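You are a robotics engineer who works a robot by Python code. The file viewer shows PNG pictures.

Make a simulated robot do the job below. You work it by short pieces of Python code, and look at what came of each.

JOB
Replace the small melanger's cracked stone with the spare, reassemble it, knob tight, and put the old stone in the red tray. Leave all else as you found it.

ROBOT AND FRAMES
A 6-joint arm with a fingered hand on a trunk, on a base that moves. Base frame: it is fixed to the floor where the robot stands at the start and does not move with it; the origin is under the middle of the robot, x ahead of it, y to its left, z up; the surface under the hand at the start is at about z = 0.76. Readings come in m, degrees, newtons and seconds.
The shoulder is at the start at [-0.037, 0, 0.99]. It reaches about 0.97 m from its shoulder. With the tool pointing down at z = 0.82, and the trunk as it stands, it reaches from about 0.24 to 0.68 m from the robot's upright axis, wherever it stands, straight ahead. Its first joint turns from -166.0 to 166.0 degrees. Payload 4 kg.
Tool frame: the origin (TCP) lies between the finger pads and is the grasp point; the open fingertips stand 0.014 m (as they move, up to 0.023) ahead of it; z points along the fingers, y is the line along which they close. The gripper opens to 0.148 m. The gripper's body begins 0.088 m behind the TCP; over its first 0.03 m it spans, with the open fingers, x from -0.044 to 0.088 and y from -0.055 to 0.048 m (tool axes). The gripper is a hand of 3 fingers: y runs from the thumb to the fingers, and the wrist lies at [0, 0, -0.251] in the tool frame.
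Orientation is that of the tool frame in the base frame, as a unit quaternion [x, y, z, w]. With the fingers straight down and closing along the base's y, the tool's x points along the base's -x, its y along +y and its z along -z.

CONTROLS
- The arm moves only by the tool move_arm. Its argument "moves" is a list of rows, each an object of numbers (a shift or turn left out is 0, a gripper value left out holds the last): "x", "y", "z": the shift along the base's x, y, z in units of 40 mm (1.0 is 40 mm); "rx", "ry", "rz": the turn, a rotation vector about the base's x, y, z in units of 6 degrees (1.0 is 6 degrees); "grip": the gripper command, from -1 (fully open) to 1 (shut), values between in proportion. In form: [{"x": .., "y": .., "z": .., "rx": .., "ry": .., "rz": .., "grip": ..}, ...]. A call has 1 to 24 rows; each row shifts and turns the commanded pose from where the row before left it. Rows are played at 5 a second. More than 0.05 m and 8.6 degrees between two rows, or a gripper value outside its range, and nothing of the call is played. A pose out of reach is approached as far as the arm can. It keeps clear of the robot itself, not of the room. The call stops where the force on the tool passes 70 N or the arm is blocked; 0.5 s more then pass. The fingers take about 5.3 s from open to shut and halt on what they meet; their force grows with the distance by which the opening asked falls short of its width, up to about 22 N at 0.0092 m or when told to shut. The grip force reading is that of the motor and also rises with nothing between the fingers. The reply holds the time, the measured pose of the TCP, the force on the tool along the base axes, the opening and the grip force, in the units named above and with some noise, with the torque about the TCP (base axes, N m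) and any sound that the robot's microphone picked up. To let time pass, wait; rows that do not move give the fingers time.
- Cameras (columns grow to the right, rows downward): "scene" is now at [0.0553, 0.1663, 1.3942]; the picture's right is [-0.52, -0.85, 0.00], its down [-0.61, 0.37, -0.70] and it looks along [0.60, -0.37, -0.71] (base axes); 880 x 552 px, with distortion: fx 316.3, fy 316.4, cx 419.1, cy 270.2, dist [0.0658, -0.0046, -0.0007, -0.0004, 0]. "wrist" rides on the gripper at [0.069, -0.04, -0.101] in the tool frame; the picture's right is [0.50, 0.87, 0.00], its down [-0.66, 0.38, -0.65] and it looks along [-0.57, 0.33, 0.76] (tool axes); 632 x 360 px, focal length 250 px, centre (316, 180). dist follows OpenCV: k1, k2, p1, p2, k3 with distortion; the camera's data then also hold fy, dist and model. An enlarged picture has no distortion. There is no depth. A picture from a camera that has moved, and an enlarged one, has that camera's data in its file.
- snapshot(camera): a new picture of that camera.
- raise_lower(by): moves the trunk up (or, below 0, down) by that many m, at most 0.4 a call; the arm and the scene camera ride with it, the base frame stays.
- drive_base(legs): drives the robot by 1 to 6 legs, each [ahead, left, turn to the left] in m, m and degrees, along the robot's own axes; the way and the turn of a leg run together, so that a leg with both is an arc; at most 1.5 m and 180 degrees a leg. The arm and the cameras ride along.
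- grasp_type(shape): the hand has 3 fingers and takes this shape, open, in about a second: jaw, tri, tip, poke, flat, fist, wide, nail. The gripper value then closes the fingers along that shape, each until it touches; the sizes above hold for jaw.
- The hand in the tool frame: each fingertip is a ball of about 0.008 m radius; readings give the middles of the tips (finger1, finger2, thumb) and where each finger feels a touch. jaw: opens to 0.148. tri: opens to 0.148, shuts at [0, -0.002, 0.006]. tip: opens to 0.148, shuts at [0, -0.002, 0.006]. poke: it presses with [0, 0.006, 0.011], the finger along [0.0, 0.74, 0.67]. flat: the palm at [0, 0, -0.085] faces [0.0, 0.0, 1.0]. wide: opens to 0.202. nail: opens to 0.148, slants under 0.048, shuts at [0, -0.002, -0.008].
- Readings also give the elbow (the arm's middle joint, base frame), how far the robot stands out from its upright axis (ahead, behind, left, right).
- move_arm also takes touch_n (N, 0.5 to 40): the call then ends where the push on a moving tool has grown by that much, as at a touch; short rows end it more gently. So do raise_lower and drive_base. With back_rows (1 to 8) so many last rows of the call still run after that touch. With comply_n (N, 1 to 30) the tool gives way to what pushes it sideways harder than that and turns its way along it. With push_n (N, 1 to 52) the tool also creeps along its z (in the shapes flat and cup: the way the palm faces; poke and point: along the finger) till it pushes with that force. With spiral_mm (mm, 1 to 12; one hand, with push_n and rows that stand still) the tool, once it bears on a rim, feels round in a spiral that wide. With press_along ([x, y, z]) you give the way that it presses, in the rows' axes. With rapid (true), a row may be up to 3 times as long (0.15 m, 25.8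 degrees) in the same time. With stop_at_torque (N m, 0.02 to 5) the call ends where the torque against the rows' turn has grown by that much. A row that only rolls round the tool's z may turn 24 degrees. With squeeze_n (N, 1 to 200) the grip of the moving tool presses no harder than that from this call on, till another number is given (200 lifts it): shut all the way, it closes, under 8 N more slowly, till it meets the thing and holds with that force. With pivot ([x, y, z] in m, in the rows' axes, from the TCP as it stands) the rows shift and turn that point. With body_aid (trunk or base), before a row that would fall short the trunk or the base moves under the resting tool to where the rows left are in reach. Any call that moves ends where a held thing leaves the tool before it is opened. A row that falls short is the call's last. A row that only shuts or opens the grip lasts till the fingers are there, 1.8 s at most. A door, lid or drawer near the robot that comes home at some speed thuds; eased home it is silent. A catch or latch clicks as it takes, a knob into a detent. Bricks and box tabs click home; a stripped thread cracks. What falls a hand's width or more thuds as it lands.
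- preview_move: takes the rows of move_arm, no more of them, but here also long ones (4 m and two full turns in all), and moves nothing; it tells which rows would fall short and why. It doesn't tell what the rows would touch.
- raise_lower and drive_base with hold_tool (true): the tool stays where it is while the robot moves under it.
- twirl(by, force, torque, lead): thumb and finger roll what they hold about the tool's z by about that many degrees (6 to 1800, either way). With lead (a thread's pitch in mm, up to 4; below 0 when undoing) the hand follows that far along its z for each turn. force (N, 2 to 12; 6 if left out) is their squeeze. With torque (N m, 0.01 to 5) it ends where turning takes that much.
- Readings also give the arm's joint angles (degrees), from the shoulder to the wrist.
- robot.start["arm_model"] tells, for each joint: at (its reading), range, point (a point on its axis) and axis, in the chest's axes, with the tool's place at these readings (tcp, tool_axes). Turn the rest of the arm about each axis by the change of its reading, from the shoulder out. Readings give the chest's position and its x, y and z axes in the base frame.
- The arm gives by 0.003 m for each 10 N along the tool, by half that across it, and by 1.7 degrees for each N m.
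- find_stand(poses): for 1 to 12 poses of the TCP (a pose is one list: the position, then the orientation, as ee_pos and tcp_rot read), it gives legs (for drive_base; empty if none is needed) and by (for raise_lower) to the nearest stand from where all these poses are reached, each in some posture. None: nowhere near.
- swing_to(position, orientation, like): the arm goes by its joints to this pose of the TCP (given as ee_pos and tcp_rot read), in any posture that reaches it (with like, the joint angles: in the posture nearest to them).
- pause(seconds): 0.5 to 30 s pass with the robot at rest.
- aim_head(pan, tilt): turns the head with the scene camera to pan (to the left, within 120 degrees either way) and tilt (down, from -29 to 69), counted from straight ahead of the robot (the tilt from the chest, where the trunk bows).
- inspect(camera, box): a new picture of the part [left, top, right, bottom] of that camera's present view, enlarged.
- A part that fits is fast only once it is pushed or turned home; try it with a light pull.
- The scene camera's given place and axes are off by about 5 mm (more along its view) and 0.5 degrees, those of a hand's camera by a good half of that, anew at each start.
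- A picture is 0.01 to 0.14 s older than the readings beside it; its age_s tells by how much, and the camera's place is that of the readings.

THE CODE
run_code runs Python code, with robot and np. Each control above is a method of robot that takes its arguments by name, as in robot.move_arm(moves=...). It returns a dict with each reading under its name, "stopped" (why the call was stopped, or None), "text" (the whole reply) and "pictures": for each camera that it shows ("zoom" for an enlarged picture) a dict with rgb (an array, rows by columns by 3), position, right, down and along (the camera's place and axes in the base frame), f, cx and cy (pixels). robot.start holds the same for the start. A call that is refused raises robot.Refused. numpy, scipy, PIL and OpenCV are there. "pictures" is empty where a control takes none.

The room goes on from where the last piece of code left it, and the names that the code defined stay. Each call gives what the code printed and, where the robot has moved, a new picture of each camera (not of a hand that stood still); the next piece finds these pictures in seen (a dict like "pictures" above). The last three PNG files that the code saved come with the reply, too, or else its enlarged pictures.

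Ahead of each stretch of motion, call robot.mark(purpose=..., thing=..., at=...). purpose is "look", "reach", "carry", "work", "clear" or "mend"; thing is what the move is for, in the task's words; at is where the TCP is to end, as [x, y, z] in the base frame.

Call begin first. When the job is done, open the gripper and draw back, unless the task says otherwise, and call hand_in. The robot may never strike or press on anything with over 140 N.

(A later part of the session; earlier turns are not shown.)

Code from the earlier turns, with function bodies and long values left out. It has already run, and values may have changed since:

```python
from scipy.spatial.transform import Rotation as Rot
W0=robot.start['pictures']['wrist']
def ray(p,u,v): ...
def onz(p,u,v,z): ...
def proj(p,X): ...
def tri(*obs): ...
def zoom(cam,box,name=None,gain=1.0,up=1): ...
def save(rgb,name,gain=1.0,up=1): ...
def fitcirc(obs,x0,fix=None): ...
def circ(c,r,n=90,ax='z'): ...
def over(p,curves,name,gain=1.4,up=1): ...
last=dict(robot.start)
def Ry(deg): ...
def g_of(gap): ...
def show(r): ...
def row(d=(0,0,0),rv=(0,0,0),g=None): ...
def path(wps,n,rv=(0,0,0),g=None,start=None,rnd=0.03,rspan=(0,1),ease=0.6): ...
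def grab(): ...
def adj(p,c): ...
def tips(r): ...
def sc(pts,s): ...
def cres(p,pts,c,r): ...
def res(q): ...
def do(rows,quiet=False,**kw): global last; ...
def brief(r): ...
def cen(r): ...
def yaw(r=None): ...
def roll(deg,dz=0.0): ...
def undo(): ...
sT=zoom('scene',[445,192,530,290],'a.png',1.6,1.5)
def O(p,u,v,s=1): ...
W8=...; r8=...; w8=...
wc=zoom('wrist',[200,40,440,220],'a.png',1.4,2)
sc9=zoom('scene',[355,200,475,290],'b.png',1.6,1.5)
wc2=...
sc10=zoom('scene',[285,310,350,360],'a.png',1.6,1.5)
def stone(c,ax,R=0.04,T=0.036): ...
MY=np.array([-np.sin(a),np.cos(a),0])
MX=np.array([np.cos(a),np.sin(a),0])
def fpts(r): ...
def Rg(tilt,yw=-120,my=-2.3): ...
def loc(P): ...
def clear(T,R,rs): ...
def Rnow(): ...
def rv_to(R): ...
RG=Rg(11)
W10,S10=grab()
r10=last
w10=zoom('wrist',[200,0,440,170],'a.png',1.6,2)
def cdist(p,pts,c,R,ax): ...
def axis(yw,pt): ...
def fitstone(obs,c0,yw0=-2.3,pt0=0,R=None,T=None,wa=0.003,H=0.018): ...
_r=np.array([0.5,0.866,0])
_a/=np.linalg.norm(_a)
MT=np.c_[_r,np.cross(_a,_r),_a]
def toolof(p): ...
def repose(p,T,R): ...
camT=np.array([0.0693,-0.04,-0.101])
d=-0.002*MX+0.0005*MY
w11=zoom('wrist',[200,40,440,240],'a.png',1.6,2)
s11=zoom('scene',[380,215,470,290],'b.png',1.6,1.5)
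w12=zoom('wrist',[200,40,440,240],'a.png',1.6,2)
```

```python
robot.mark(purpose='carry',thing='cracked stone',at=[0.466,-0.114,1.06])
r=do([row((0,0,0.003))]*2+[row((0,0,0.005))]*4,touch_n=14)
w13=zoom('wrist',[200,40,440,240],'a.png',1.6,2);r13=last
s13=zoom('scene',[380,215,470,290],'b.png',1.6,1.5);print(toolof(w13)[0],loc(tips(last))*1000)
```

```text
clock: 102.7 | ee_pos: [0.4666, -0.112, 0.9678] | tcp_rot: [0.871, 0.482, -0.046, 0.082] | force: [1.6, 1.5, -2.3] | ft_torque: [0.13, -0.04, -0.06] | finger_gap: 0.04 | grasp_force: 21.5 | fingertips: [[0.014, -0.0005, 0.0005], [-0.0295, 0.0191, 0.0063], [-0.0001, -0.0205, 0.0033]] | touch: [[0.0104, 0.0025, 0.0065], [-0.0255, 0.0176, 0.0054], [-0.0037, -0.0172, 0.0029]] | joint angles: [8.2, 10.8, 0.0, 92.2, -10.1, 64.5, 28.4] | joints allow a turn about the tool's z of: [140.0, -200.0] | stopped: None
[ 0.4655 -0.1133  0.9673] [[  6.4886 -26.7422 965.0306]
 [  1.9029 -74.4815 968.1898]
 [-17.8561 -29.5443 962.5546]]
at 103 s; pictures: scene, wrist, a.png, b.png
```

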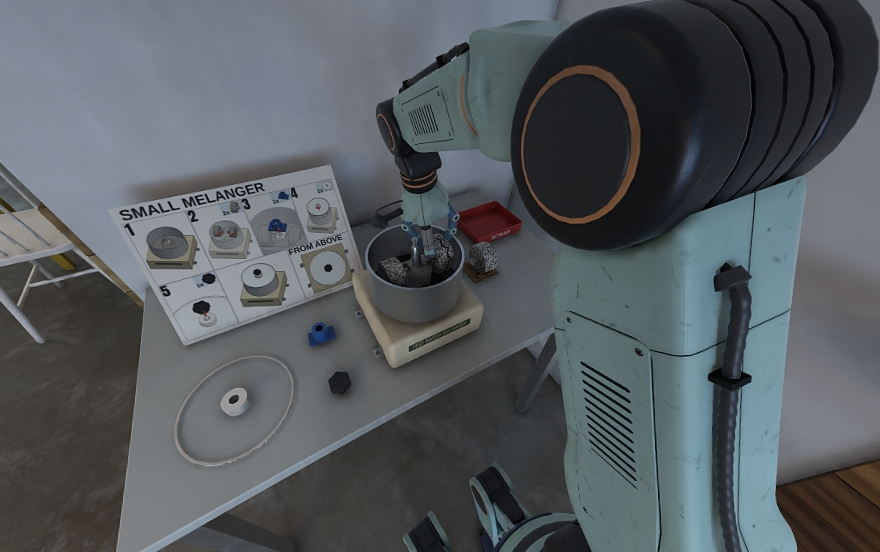

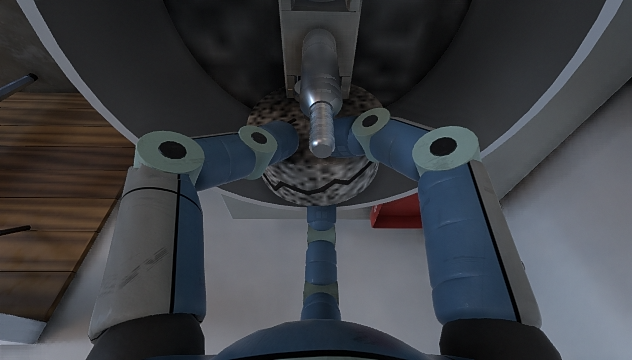

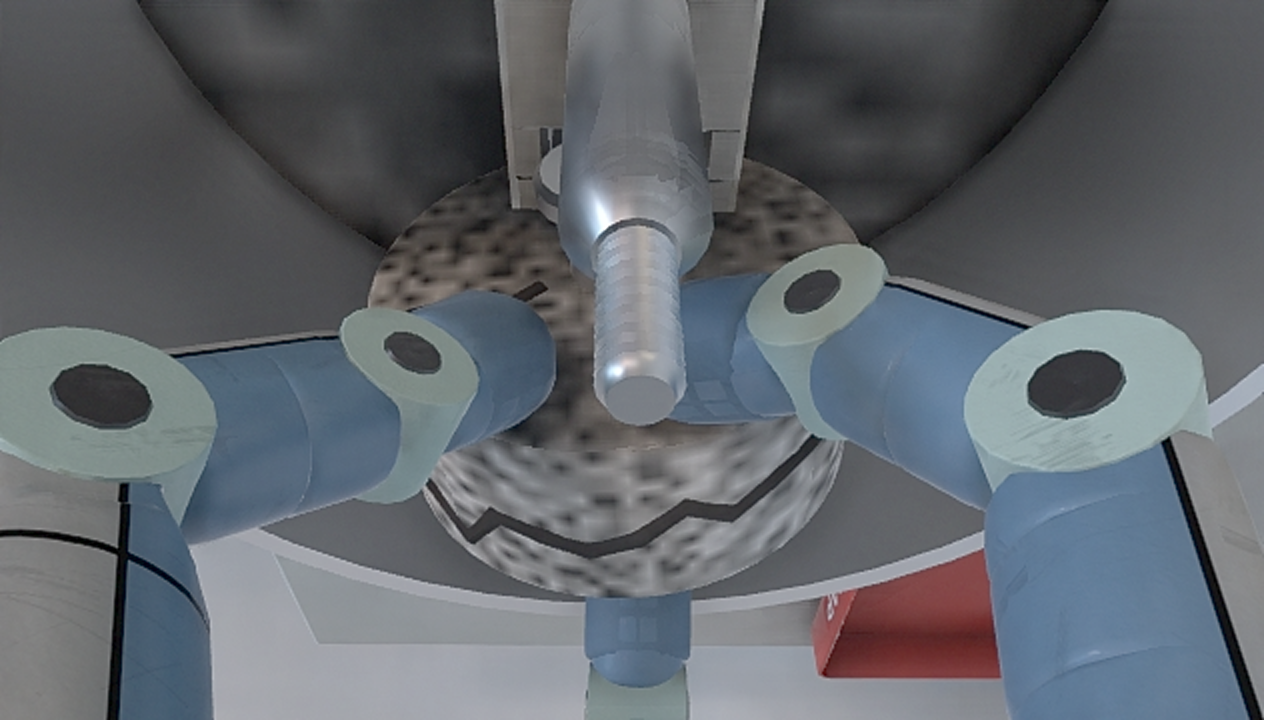

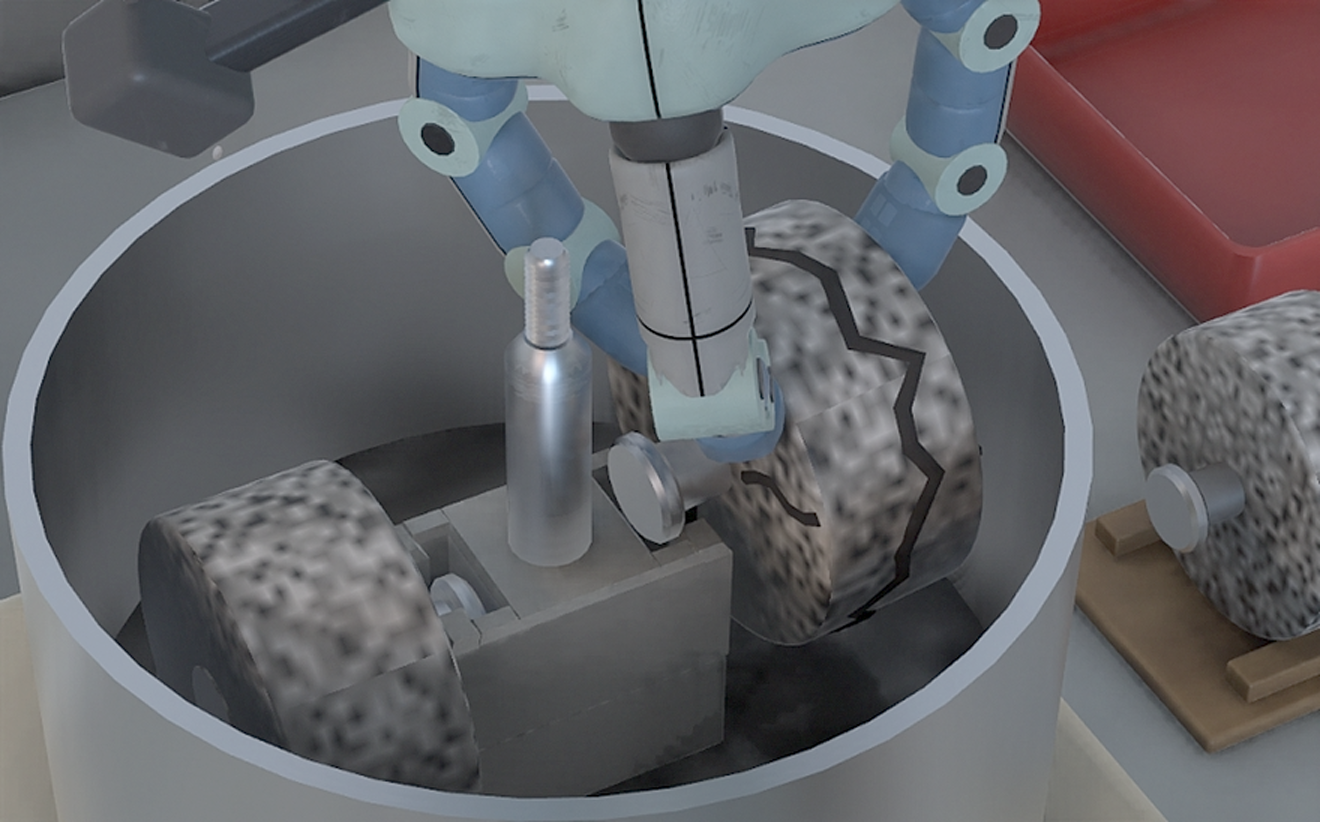

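```python
r=do(path([np.array(last['ee_pos'])+[0,0,0.08]],8))
w14=zoom('wrist',[200,40,440,240],'a.png',1.6,2);r14=last
s14=zoom('scene',[385,195,475,270],'b.png',1.6,1.5);print(toolof(w14)[0],loc(tips(last))*1000)
s14b=zoom('scene',[402,250,436,274],'c.png',1.8,1.5)
```

```text
clock: 104.8 | ee_pos: [0.4654, -0.114, 1.0473] | tcp_rot: [0.871, 0.481, -0.048, 0.084] | force: [0.3, 0.0, -5.4] | ft_torque: [0.03, 0.0, 0.0] | finger_gap: 0.0397 | grasp_force: 22.2 | fingertips: [[0.0129, -0.001, -0.0012], [-0.0294, 0.0182, 0.0057], [-0.0004, -0.0206, 0.002]] | touch: [[0.008, 0.0009, 0.0063], [-0.0254, 0.0154, 0.005], [-0.0037, -0.0171, 0.0027]] | joint angles: [8.6, 8.1, 0.0, 82.7, -9.5, 76.5, 25.9] | joints allow a turn about the tool's z of: [140.0, -190.0] | stopped: None
[ 0.4652 -0.1134  1.048 ] [[   4.3991  -29.1812 1046.2549]
 [  -0.0158  -75.8886 1048.3679]
 [ -19.2062  -31.5426 1043.3388]]
at 105 s; pictures: scene, wrist, a.png, b.png, c.png
```

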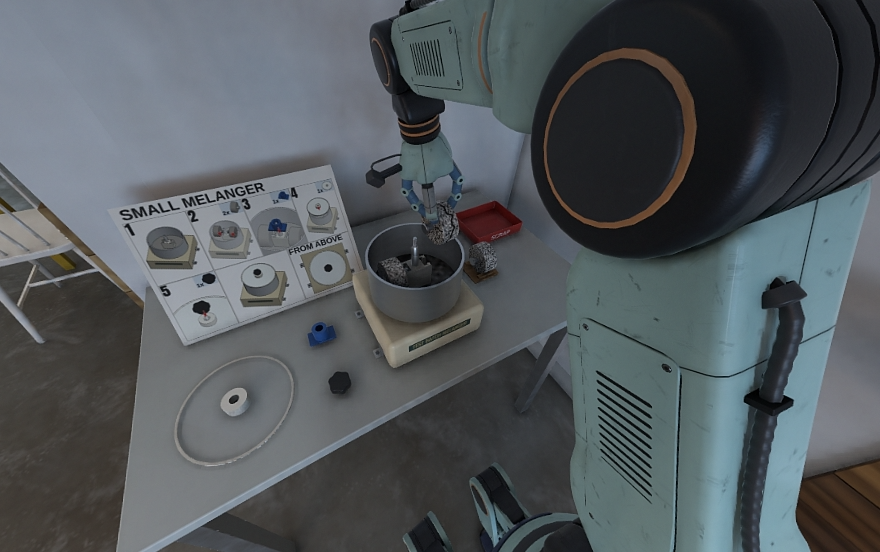

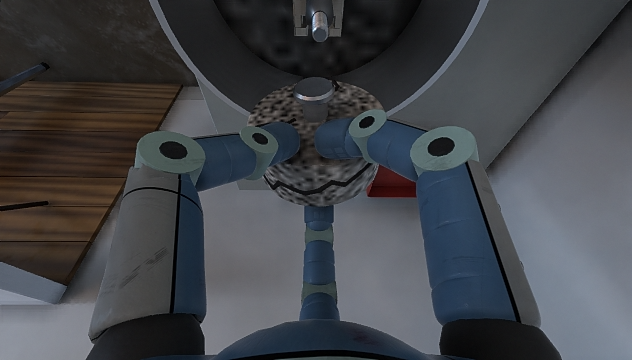

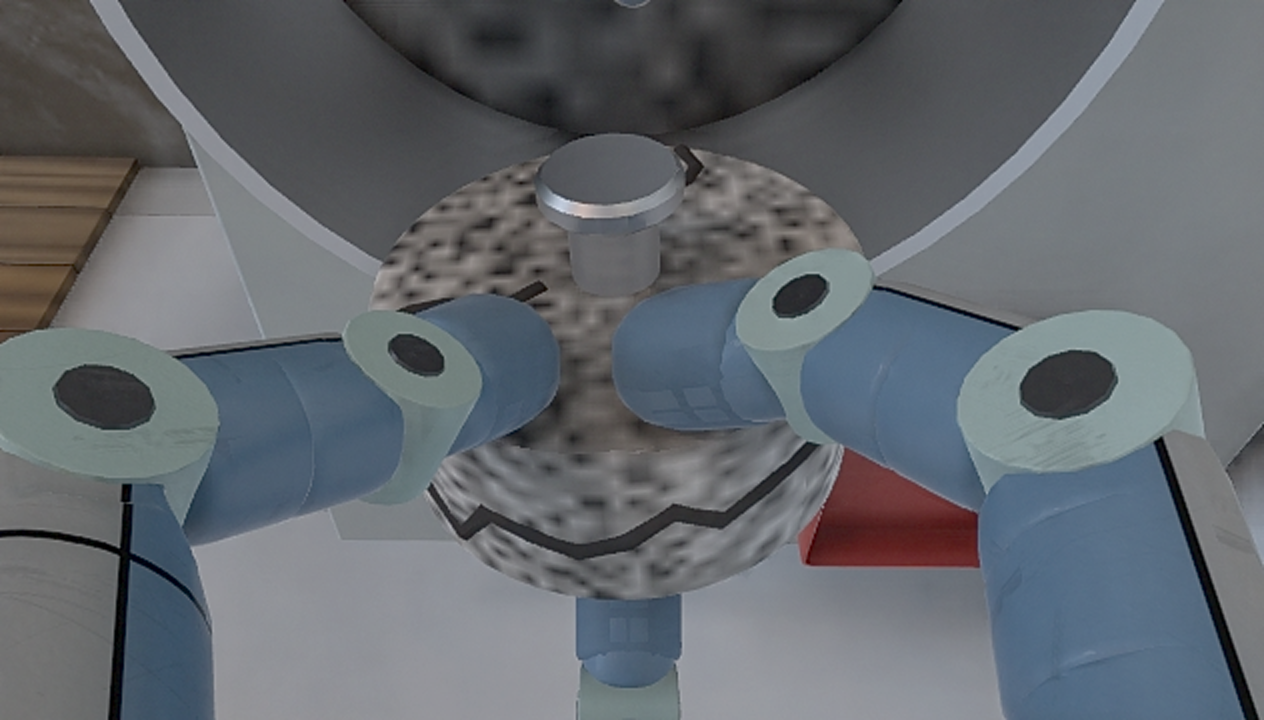

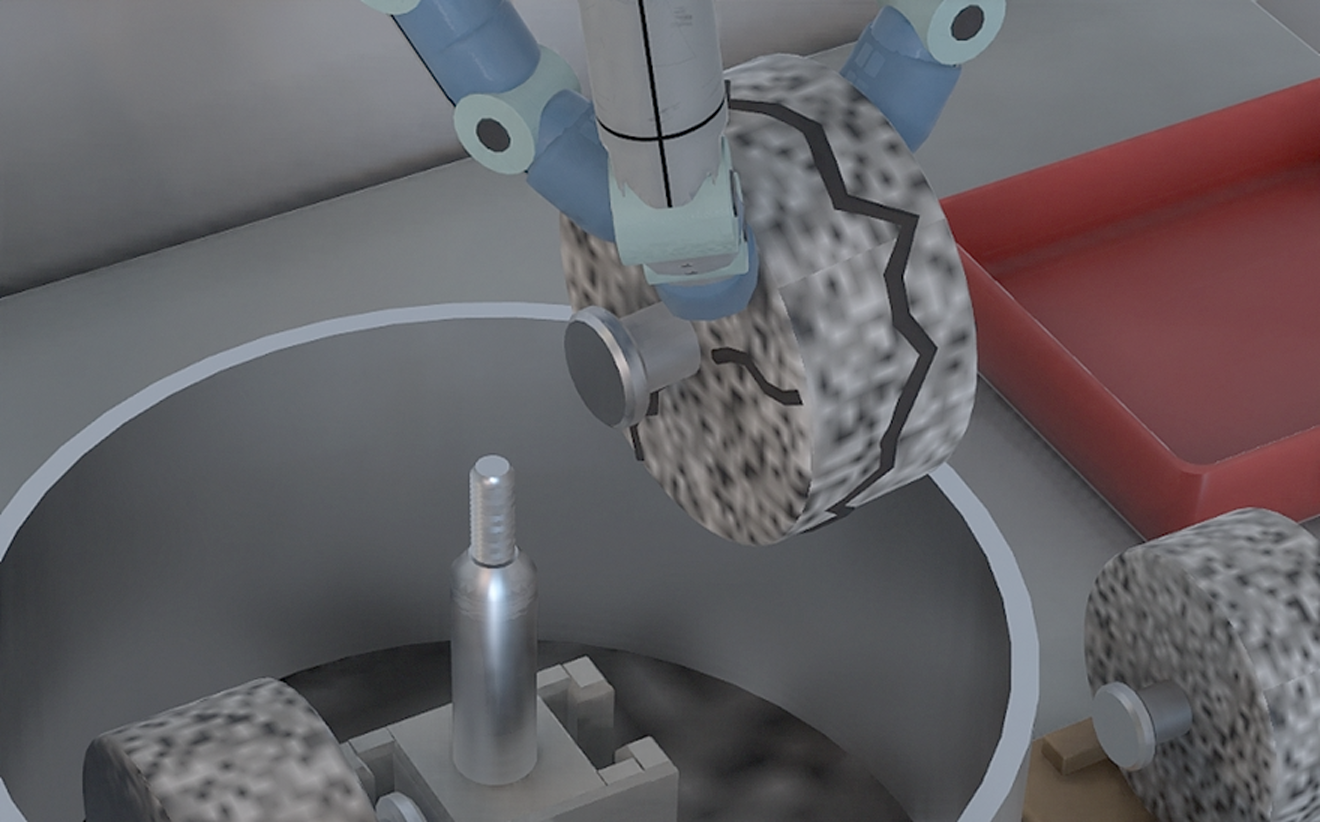

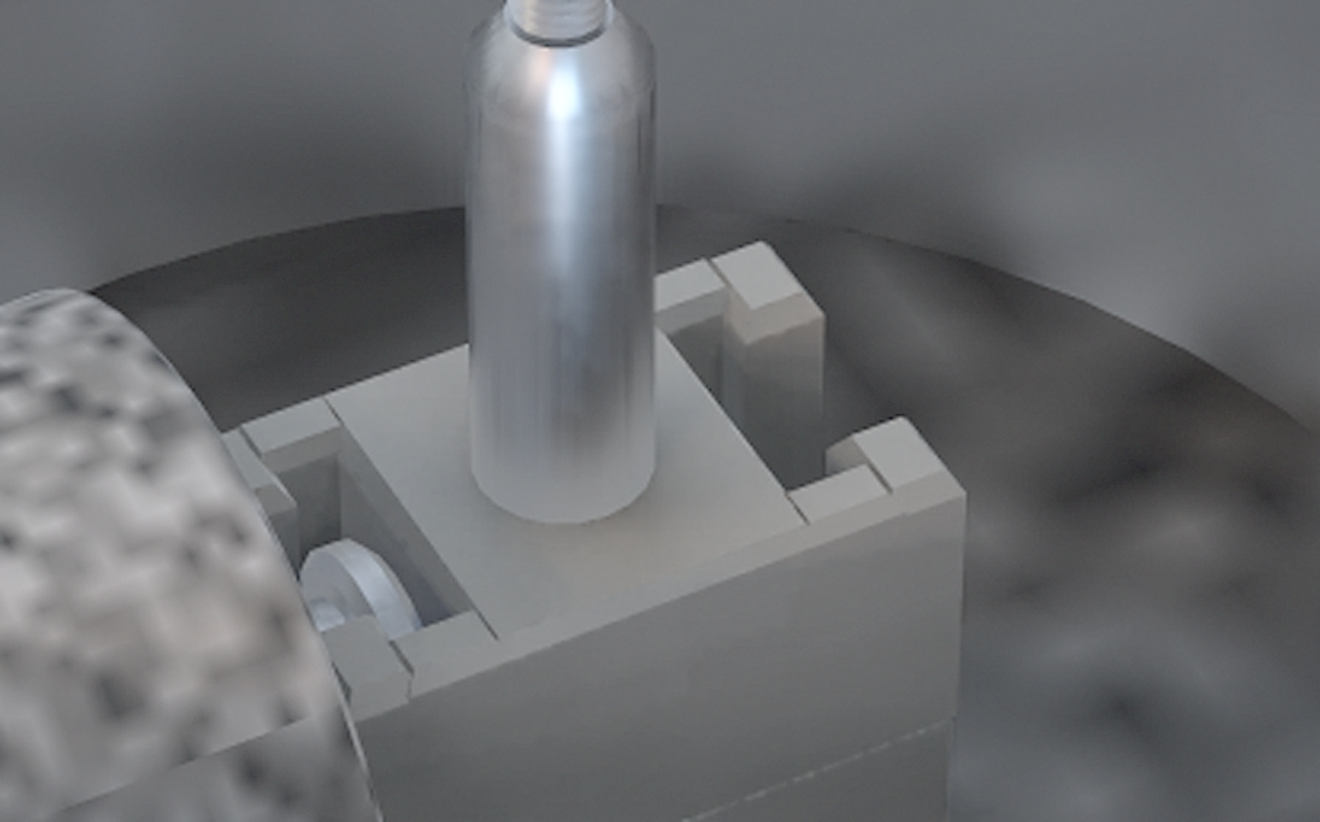

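```python
ob=[(w14,2,'in',[(368,305),(385,254),(440,194),(500,165),(550,153),(715,153),(780,180),(840,225),(560,447),(630,452),(720,440)]),(w14,2,'out',[(625,599),(520,580),(730,579),(800,530),(450,525)]),(w14,2,'head',[(610,134),(541,175),(678,172),(610,206)]),
(s14,1.5,'in',[(561,230),(570,300),(650,475),(700,523),(760,545),(803,510),(811,440),(780,288)]),(s14,1.5,'out',[(800,55),(870,105),(940,200),(977,360),(955,445)]),(s14,1.5,'head',[(565,345),(580,316),(625,390),(612,426)])]
q3=fitstone(ob,[0.465,-0.128,1.018],pt0=-9)
T14,R14=toolof(w14);cT=R14.inv().apply(q3[:3]-T14);aT=R14.inv().apply(axis(*q3[3:5]));print(cT,aT)
w14b=zoom('wrist',[270,0,370,56],'a.png',1.6,2)
TR=[onz(*O(sT,*uv,1.5),0.789) for uv in [(950,250),(587,385),(383,187),(724,74)]];print(np.array(TR),np.mean(TR,0))
def Rtray(lean): return Rot.from_rotvec(MY*-lean,degrees=True)*Rot.from_rotvec(MX*-np.degrees(q3[4]),degrees=True)*R14
for lean in (15,20,25,30,35):
    R=Rtray(lean);T=np.array([0.645,-0.425,0.763+0.04])-R.apply(cT)
    print(lean,T,R.apply([0,0,1]),robot.preview_move(moves=path([[0.56,-0.33,1.05],T+[0,0,0.1],T],12,rv_to(R)))['text'].split('fingertips')[0])
```

```text
c [ 0.4639 -0.1266  1.0162] loc [  -2.1291  -53.5606 1016.1879] yaw,pitch [ 0.843  -1.2975] R,T,H,rh [0.0394 0.0342 0.0181 0.01  ] rms 0.46112667482202696
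[-0.0065  0.0027  0.0337] [ 0.8264 -0.5374 -0.1682]
[[ 0.5792 -0.5273  0.789 ]
 [ 0.5873 -0.3615  0.789 ]
 [ 0.7209 -0.3692  0.789 ]
 [ 0.713  -0.5327  0.789 ]] [ 0.6501 -0.4477  0.789 ]
15 [ 0.6379 -0.4122  0.8342] [ 0.2527 -0.1785 -0.9509] would fall short: row 8, 9, 10 (row 8: the arm is stretched; short by 0.04 m and 1.0 degrees; another posture of the arm reaches the last pose; with body_aid the robot looks for a place from which the rows are in reach)

20 [ 0.6352 -0.4121  0.8334] [ 0.3345 -0.1818 -0.9247] every row is in reach

25 [ 0.6326 -0.412   0.8324] [ 0.4137 -0.185  -0.8914] every row is in reach

30 [ 0.6301 -0.4119  0.8312] [ 0.4897 -0.1881 -0.8513] every row is in reach

35 [ 0.6277 -0.4118  0.8297] [ 0.562  -0.191  -0.8048] every row is in reach
at 105 s; pictures: scene, wrist, a.png
```

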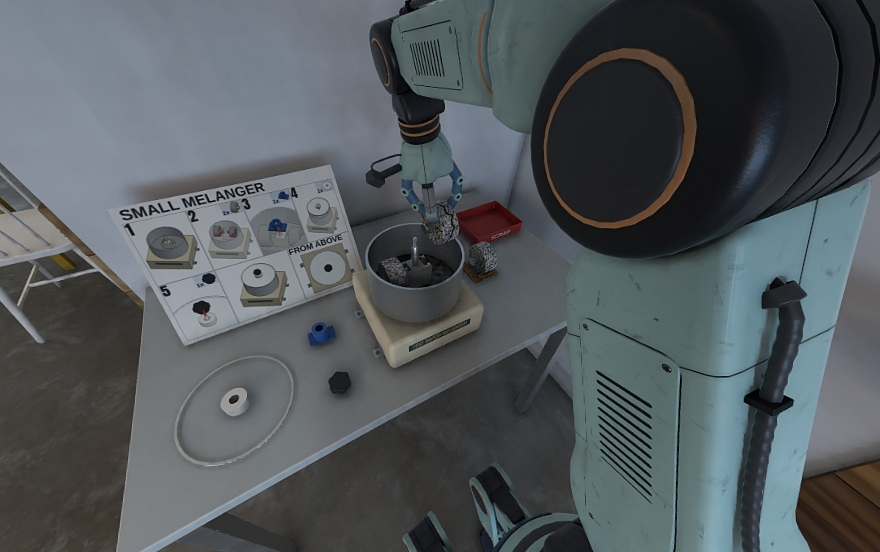

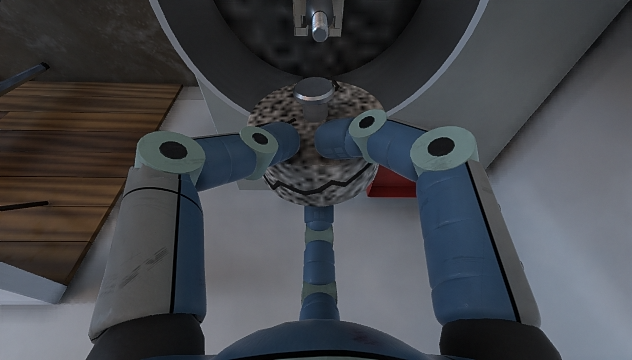

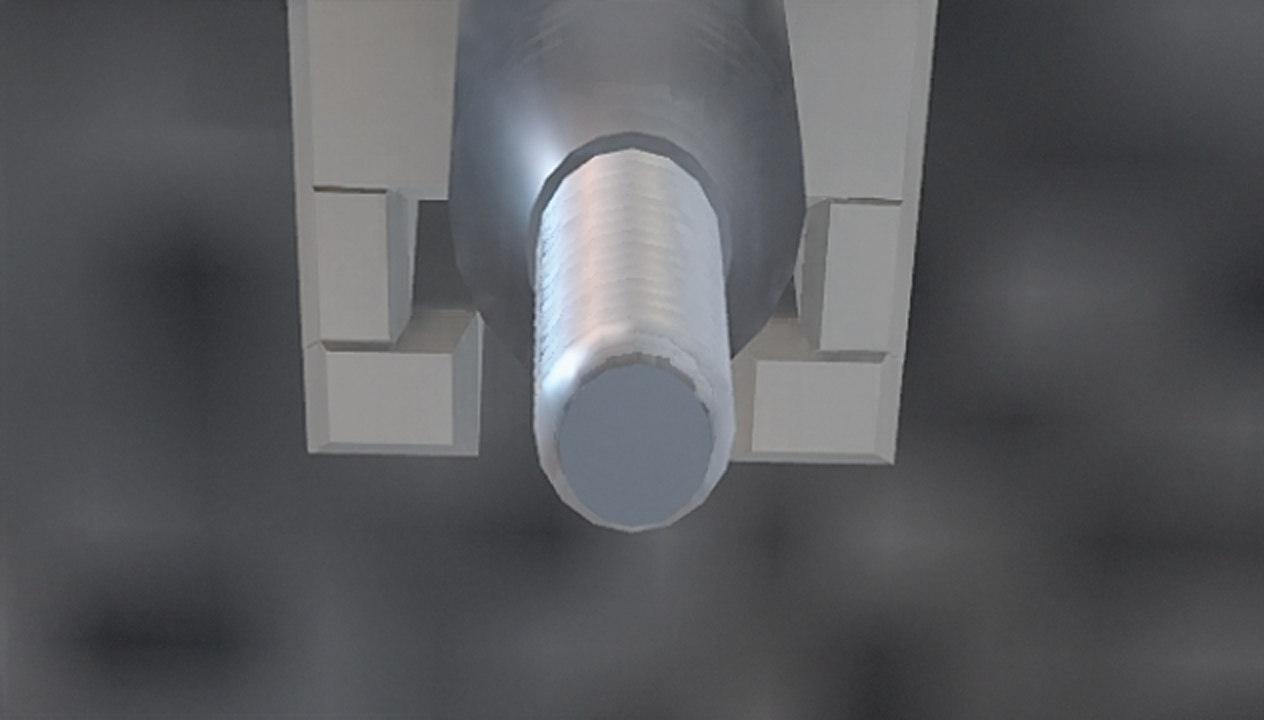

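```python
R=Rtray(24);T=np.array([0.647,-0.438,0.763+0.0395])-R.apply(cT)
rows=path([[0.51,-0.25,1.05],T+[-0.005,0.005,0.12],T+[0,0,0.016]],20,rv_to(R),rnd=0.06,rspan=(0.15,0.7))
pv=robot.preview_move(moves=rows+[row((0,0,-0.02))])['text'];print(pv)
if pv.startswith('every'):
    robot.mark(purpose='carry',thing='cracked stone',at=list(T))
    r=do(rows)
    w15=zoom('wrist',[200,40,440,240],'a.png',1.6,2)
    s15=zoom('scene',[445,185,530,283],'b.png',1.6,1.5)
```

```text
every row is in reach
fingertips at the last pose, as now bent (base frame): [[0.641, -0.413, 0.832], [0.634, -0.46, 0.83], [0.621, -0.414, 0.82]]
clock: 109.3 | ee_pos: [0.6343, -0.4224, 0.8503] | tcp_rot: [0.861, 0.457, 0.132, 0.179] | force: [0.0, 0.4, -5.3] | ft_torque: [0.09, 0.0, 0.0] | finger_gap: 0.0393 | grasp_force: 22.1 | fingertips: [[0.0123, 0.0, -0.0009], [-0.0318, 0.0161, 0.006], [0.0, -0.0189, 0.0018]] | touch: [[0.0072, 0.0014, 0.0047], [-0.0285, 0.014, 0.006], [-0.0033, -0.0172, 0.0028]] | joint angles: [34.7, 50.9, 0.0, 46.6, 13.1, 48.0, -5.2] | joints allow a turn about the tool's z of: [170.0, -160.0] | stopped: None
at 109 s; pictures: scene, wrist, a.png, b.png
```

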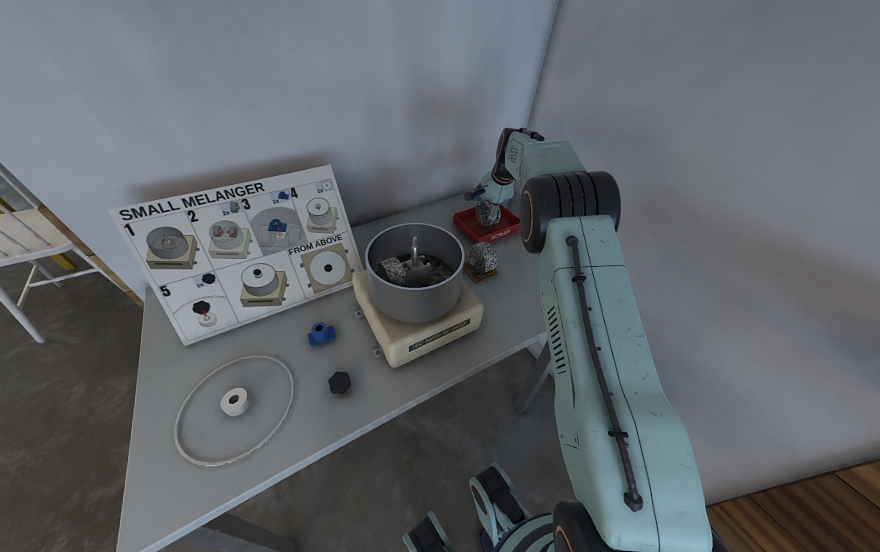

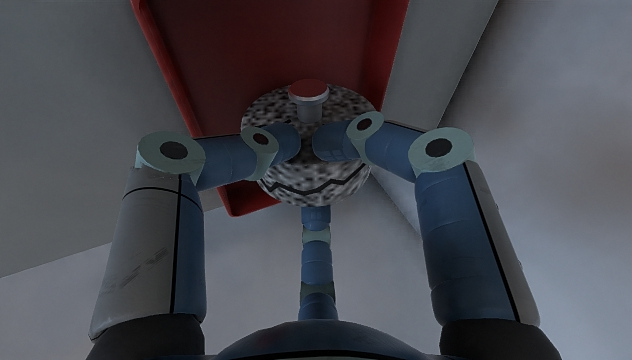

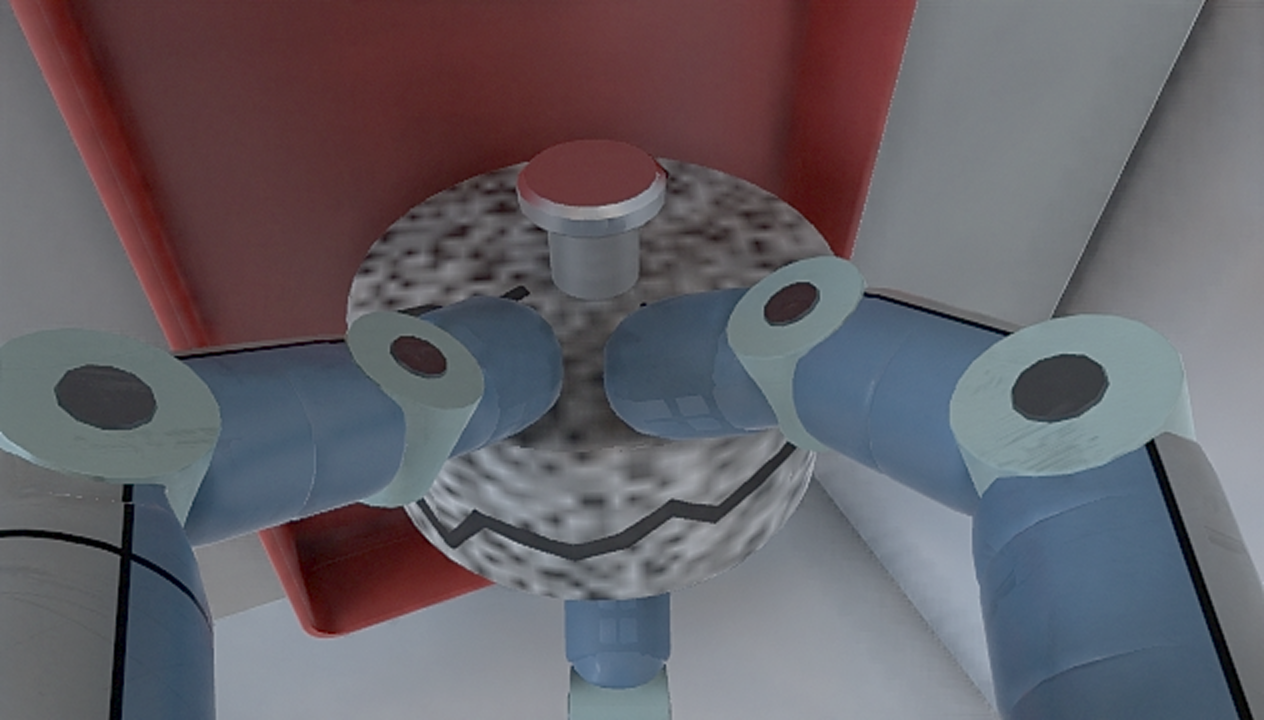

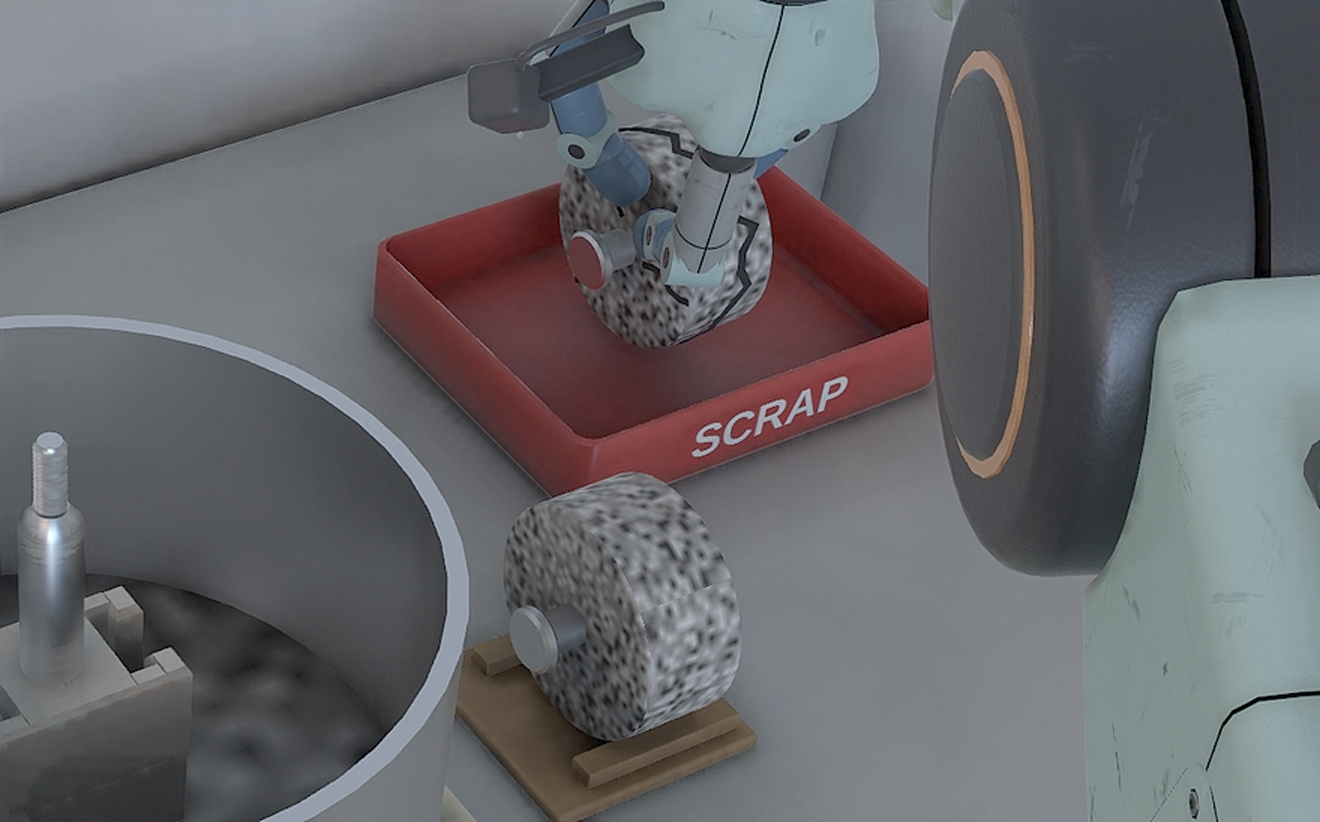

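```python
r=do([row((0,0,-0.004))]*3+[row((0,0,-0.002))]*8,touch_n=5)
if r['stopped']:
    robot.mark(purpose='clear',thing='cracked stone',at=list(last['ee_pos']))
    r=do([row(g=g_of(0.07)),row(),row()])
w15=zoom('wrist',[200,40,440,240],'a.png',1.6,2)
s15=zoom('scene',[445,185,530,283],'b.png',1.6,1.5)
```

```text
clock: 111.1 | ee_pos: [0.6345, -0.4245, 0.8363] | tcp_rot: [0.861, 0.457, 0.132, 0.179] | force: [0.2, -0.6, -5.2] | ft_torque: [0.07, -0.01, -0.02] | finger_gap: 0.0393 | grasp_force: 21.7 | fingertips: [[0.0126, -0.0037, -0.0021], [-0.0285, 0.0203, 0.0061], [0.0006, -0.0181, 0.0006]] | touch: [[0.0075, 0.0, 0.0035], [-0.0259, 0.0175, 0.0048], [-0.0046, -0.0148, 0.0018]] | joint angles: [34.6, 51.7, 0.0, 47.3, 13.4, 46.5, -5.5] | joints allow a turn about the tool's z of: [170.0, -160.0] | stopped in row 7: the force on the tool changed by as much as was asked; the commanded pose now lies on the row's line, as far along as the tool got | stopped: stopped in row 7: the force on the tool changed by as much as was asked; the commanded pose now lies on the row's line, as far along as the tool got
clock: 112.7 | ee_pos: [0.6346, -0.4245, 0.8363] | tcp_rot: [0.862, 0.455, 0.136, 0.176] | force: [-0.1, 0.4, -0.4] | mean force: [-0.22, -0.28, -0.78] | ft_torque: [-0.01, 0.02, 0.0] | finger_gap: 0.0698 | grasp_force: 0.0 | fingertips: [[0.0372, 0.0217, 0.0059], [-0.0375, 0.0225, 0.0058], [0.0003, -0.0422, 0.0049]] | joint angles: [34.8, 51.9, 0.0, 47.1, 14.0, 46.6, -5.9] | joints allow a turn about the tool's z of: [170.0, -160.0] | stopped: None
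at 113 s; pictures: scene, wrist, a.png, b.png
```

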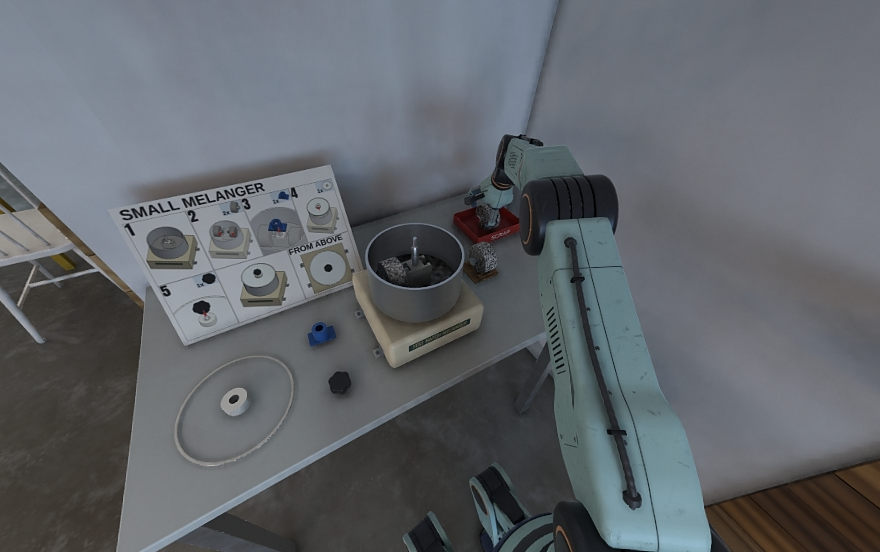

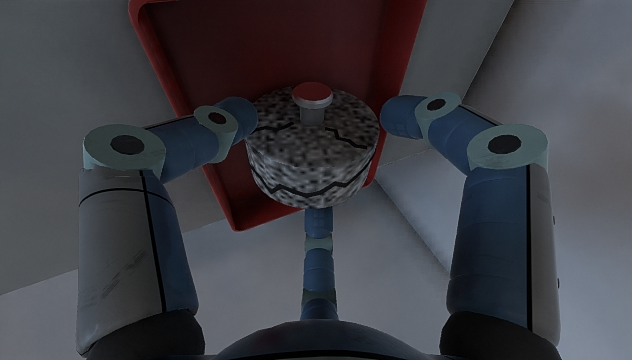

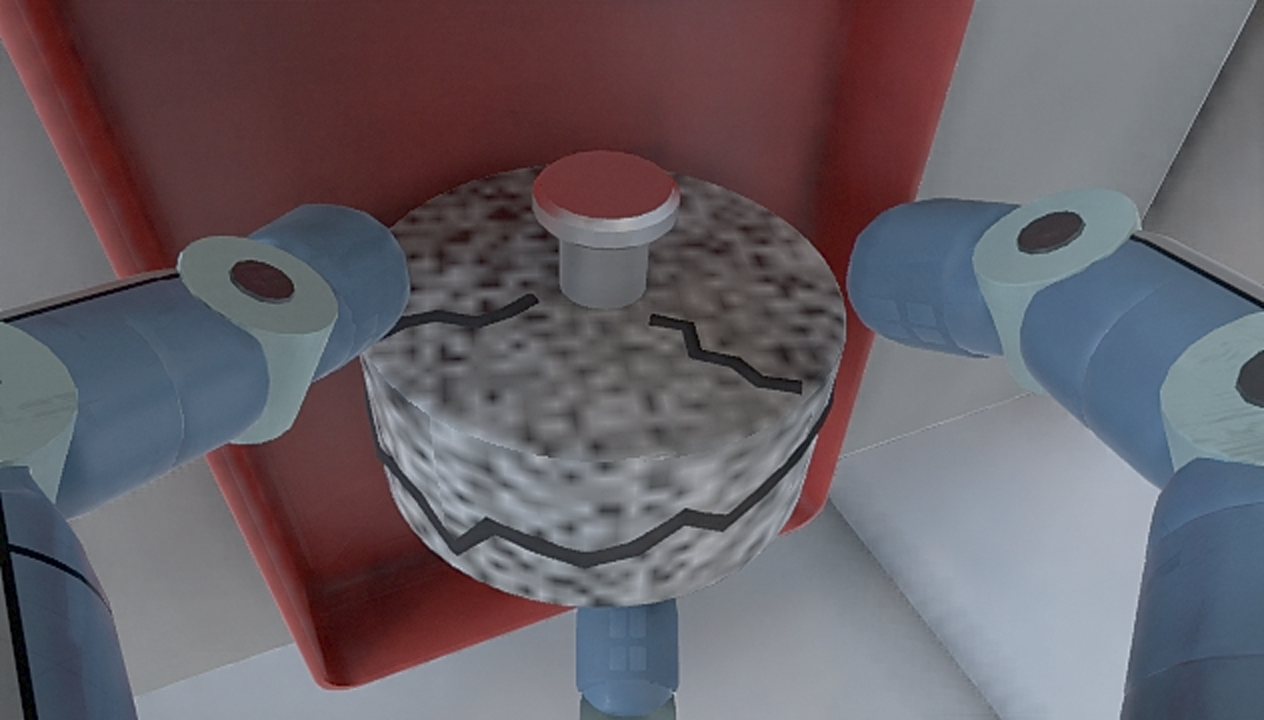

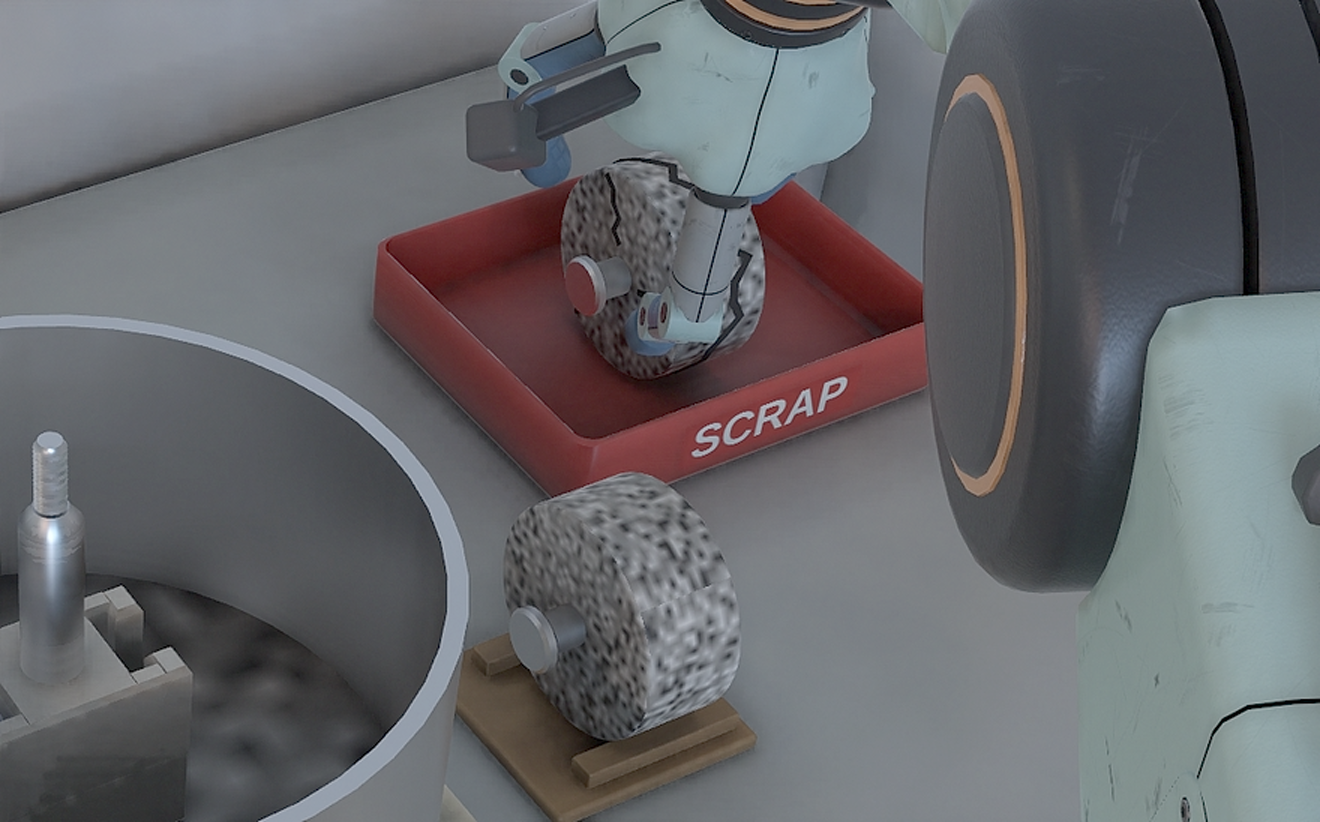

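```python
def intool(o,wp):
    T,R=toolof(wp);p=dict(o[0])
    for k in ('right','down','along'): p[k]=R.inv().apply(p[k])
    p['position']=R.inv().apply(p['position']-T);return (p,o[1],o[2])
B,e=tri(intool(O(sc10,718,305,1.5),wc2),intool(O(sc9,935,278,1.5),wc),intool(O(s11,120,165,1.5),w11));print(B,e)
o=intool(O(sc10,718,305,1.5),wc2)[0];hw=185/1.5/o['f']*((B-o['position'])@o['along'])/2;print(hw)
HC=np.array([B+MT@[sx*hw,sy*hw,d] for sx in(-1,0,1) for sy in(-1,1) for d in(0,0.022)])
cS=np.array([0.506,-0.307,0.804])
for lean in (0,5,10):
    R=Rot.from_rotvec(MY*lean,degrees=True)*RG;T=cS+Rot.from_rotvec(MY*lean,degrees=True).apply(MY*0.0105+[0,0,0.031])
    L=loc(T+R.apply(HC));print(lean,T,(np.hypot(L[:,0],L[:,1])-0.0997).min(),L[:,2].min())
```

```text
[ 0.0837 -0.0478 -0.125 ] [0.001396450608836648, 0.0006830810810609088, 0.00124184386645555]
0.010043939806671866
0 [ 0.5064 -0.2965  0.835 ] 0.004218375849693368 0.91781694546509
5 [ 0.5091 -0.2966  0.8349] 0.008742251142841995 0.91646967773133
10 [ 0.5118 -0.2967  0.8345] 0.014173480307219447 0.9142664478389866
at 113 s; pictures: none, as the robot has not moved
```

```python
LN=Rot.from_rotvec(MY*7,degrees=True);RS=LN*RG;TS=cS+LN.apply(MY*0.0105+[0,0,0.031])
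P0=np.array(last['ee_pos']);P=TS+[0,-0.002,0.045]
robot.mark(purpose='reach',thing='spare stone',at=list(P))
r=do(path([P0+[-0.015,0,0.07],P+[0.015,-0.015,0.025],P],14,rv_to(RS),g=g_of(0.066),rnd=0.04,rspan=(0.15,0.9)))
w16=zoom('wrist',[200,0,440,200],'a.png',1.6,2)
s16=zoom('scene',[445,215,530,295],'b.png',1.6,1.5);print(toolof(w16)[0],P,rv_to(RS))
```

```text
clock: 115.9 | ee_pos: [0.5103, -0.2975, 0.8807] | tcp_rot: [0.866, 0.487, -0.1, 0.05] | force: [0.4, -0.2, 0.8] | ft_torque: [0.0, -0.02, 0.02] | finger_gap: 0.0668 | grasp_force: 0.1 | fingertips: [[0.0349, 0.0212, 0.006], [-0.0368, 0.0205, 0.006], [-0.0004, -0.041, 0.0064]] | joint angles: [24.9, 35.7, 0.0, 66.2, -8.5, 70.0, 9.8] | joints allow a turn about the tool's z of: [160.0, -180.0] | stopped: None
[ 0.5097 -0.2979  0.8793] [ 0.5102 -0.2987  0.8798] [-0.1472  0.0933 -0.3274]
at 116 s; pictures: scene, wrist, a.png, b.png
```

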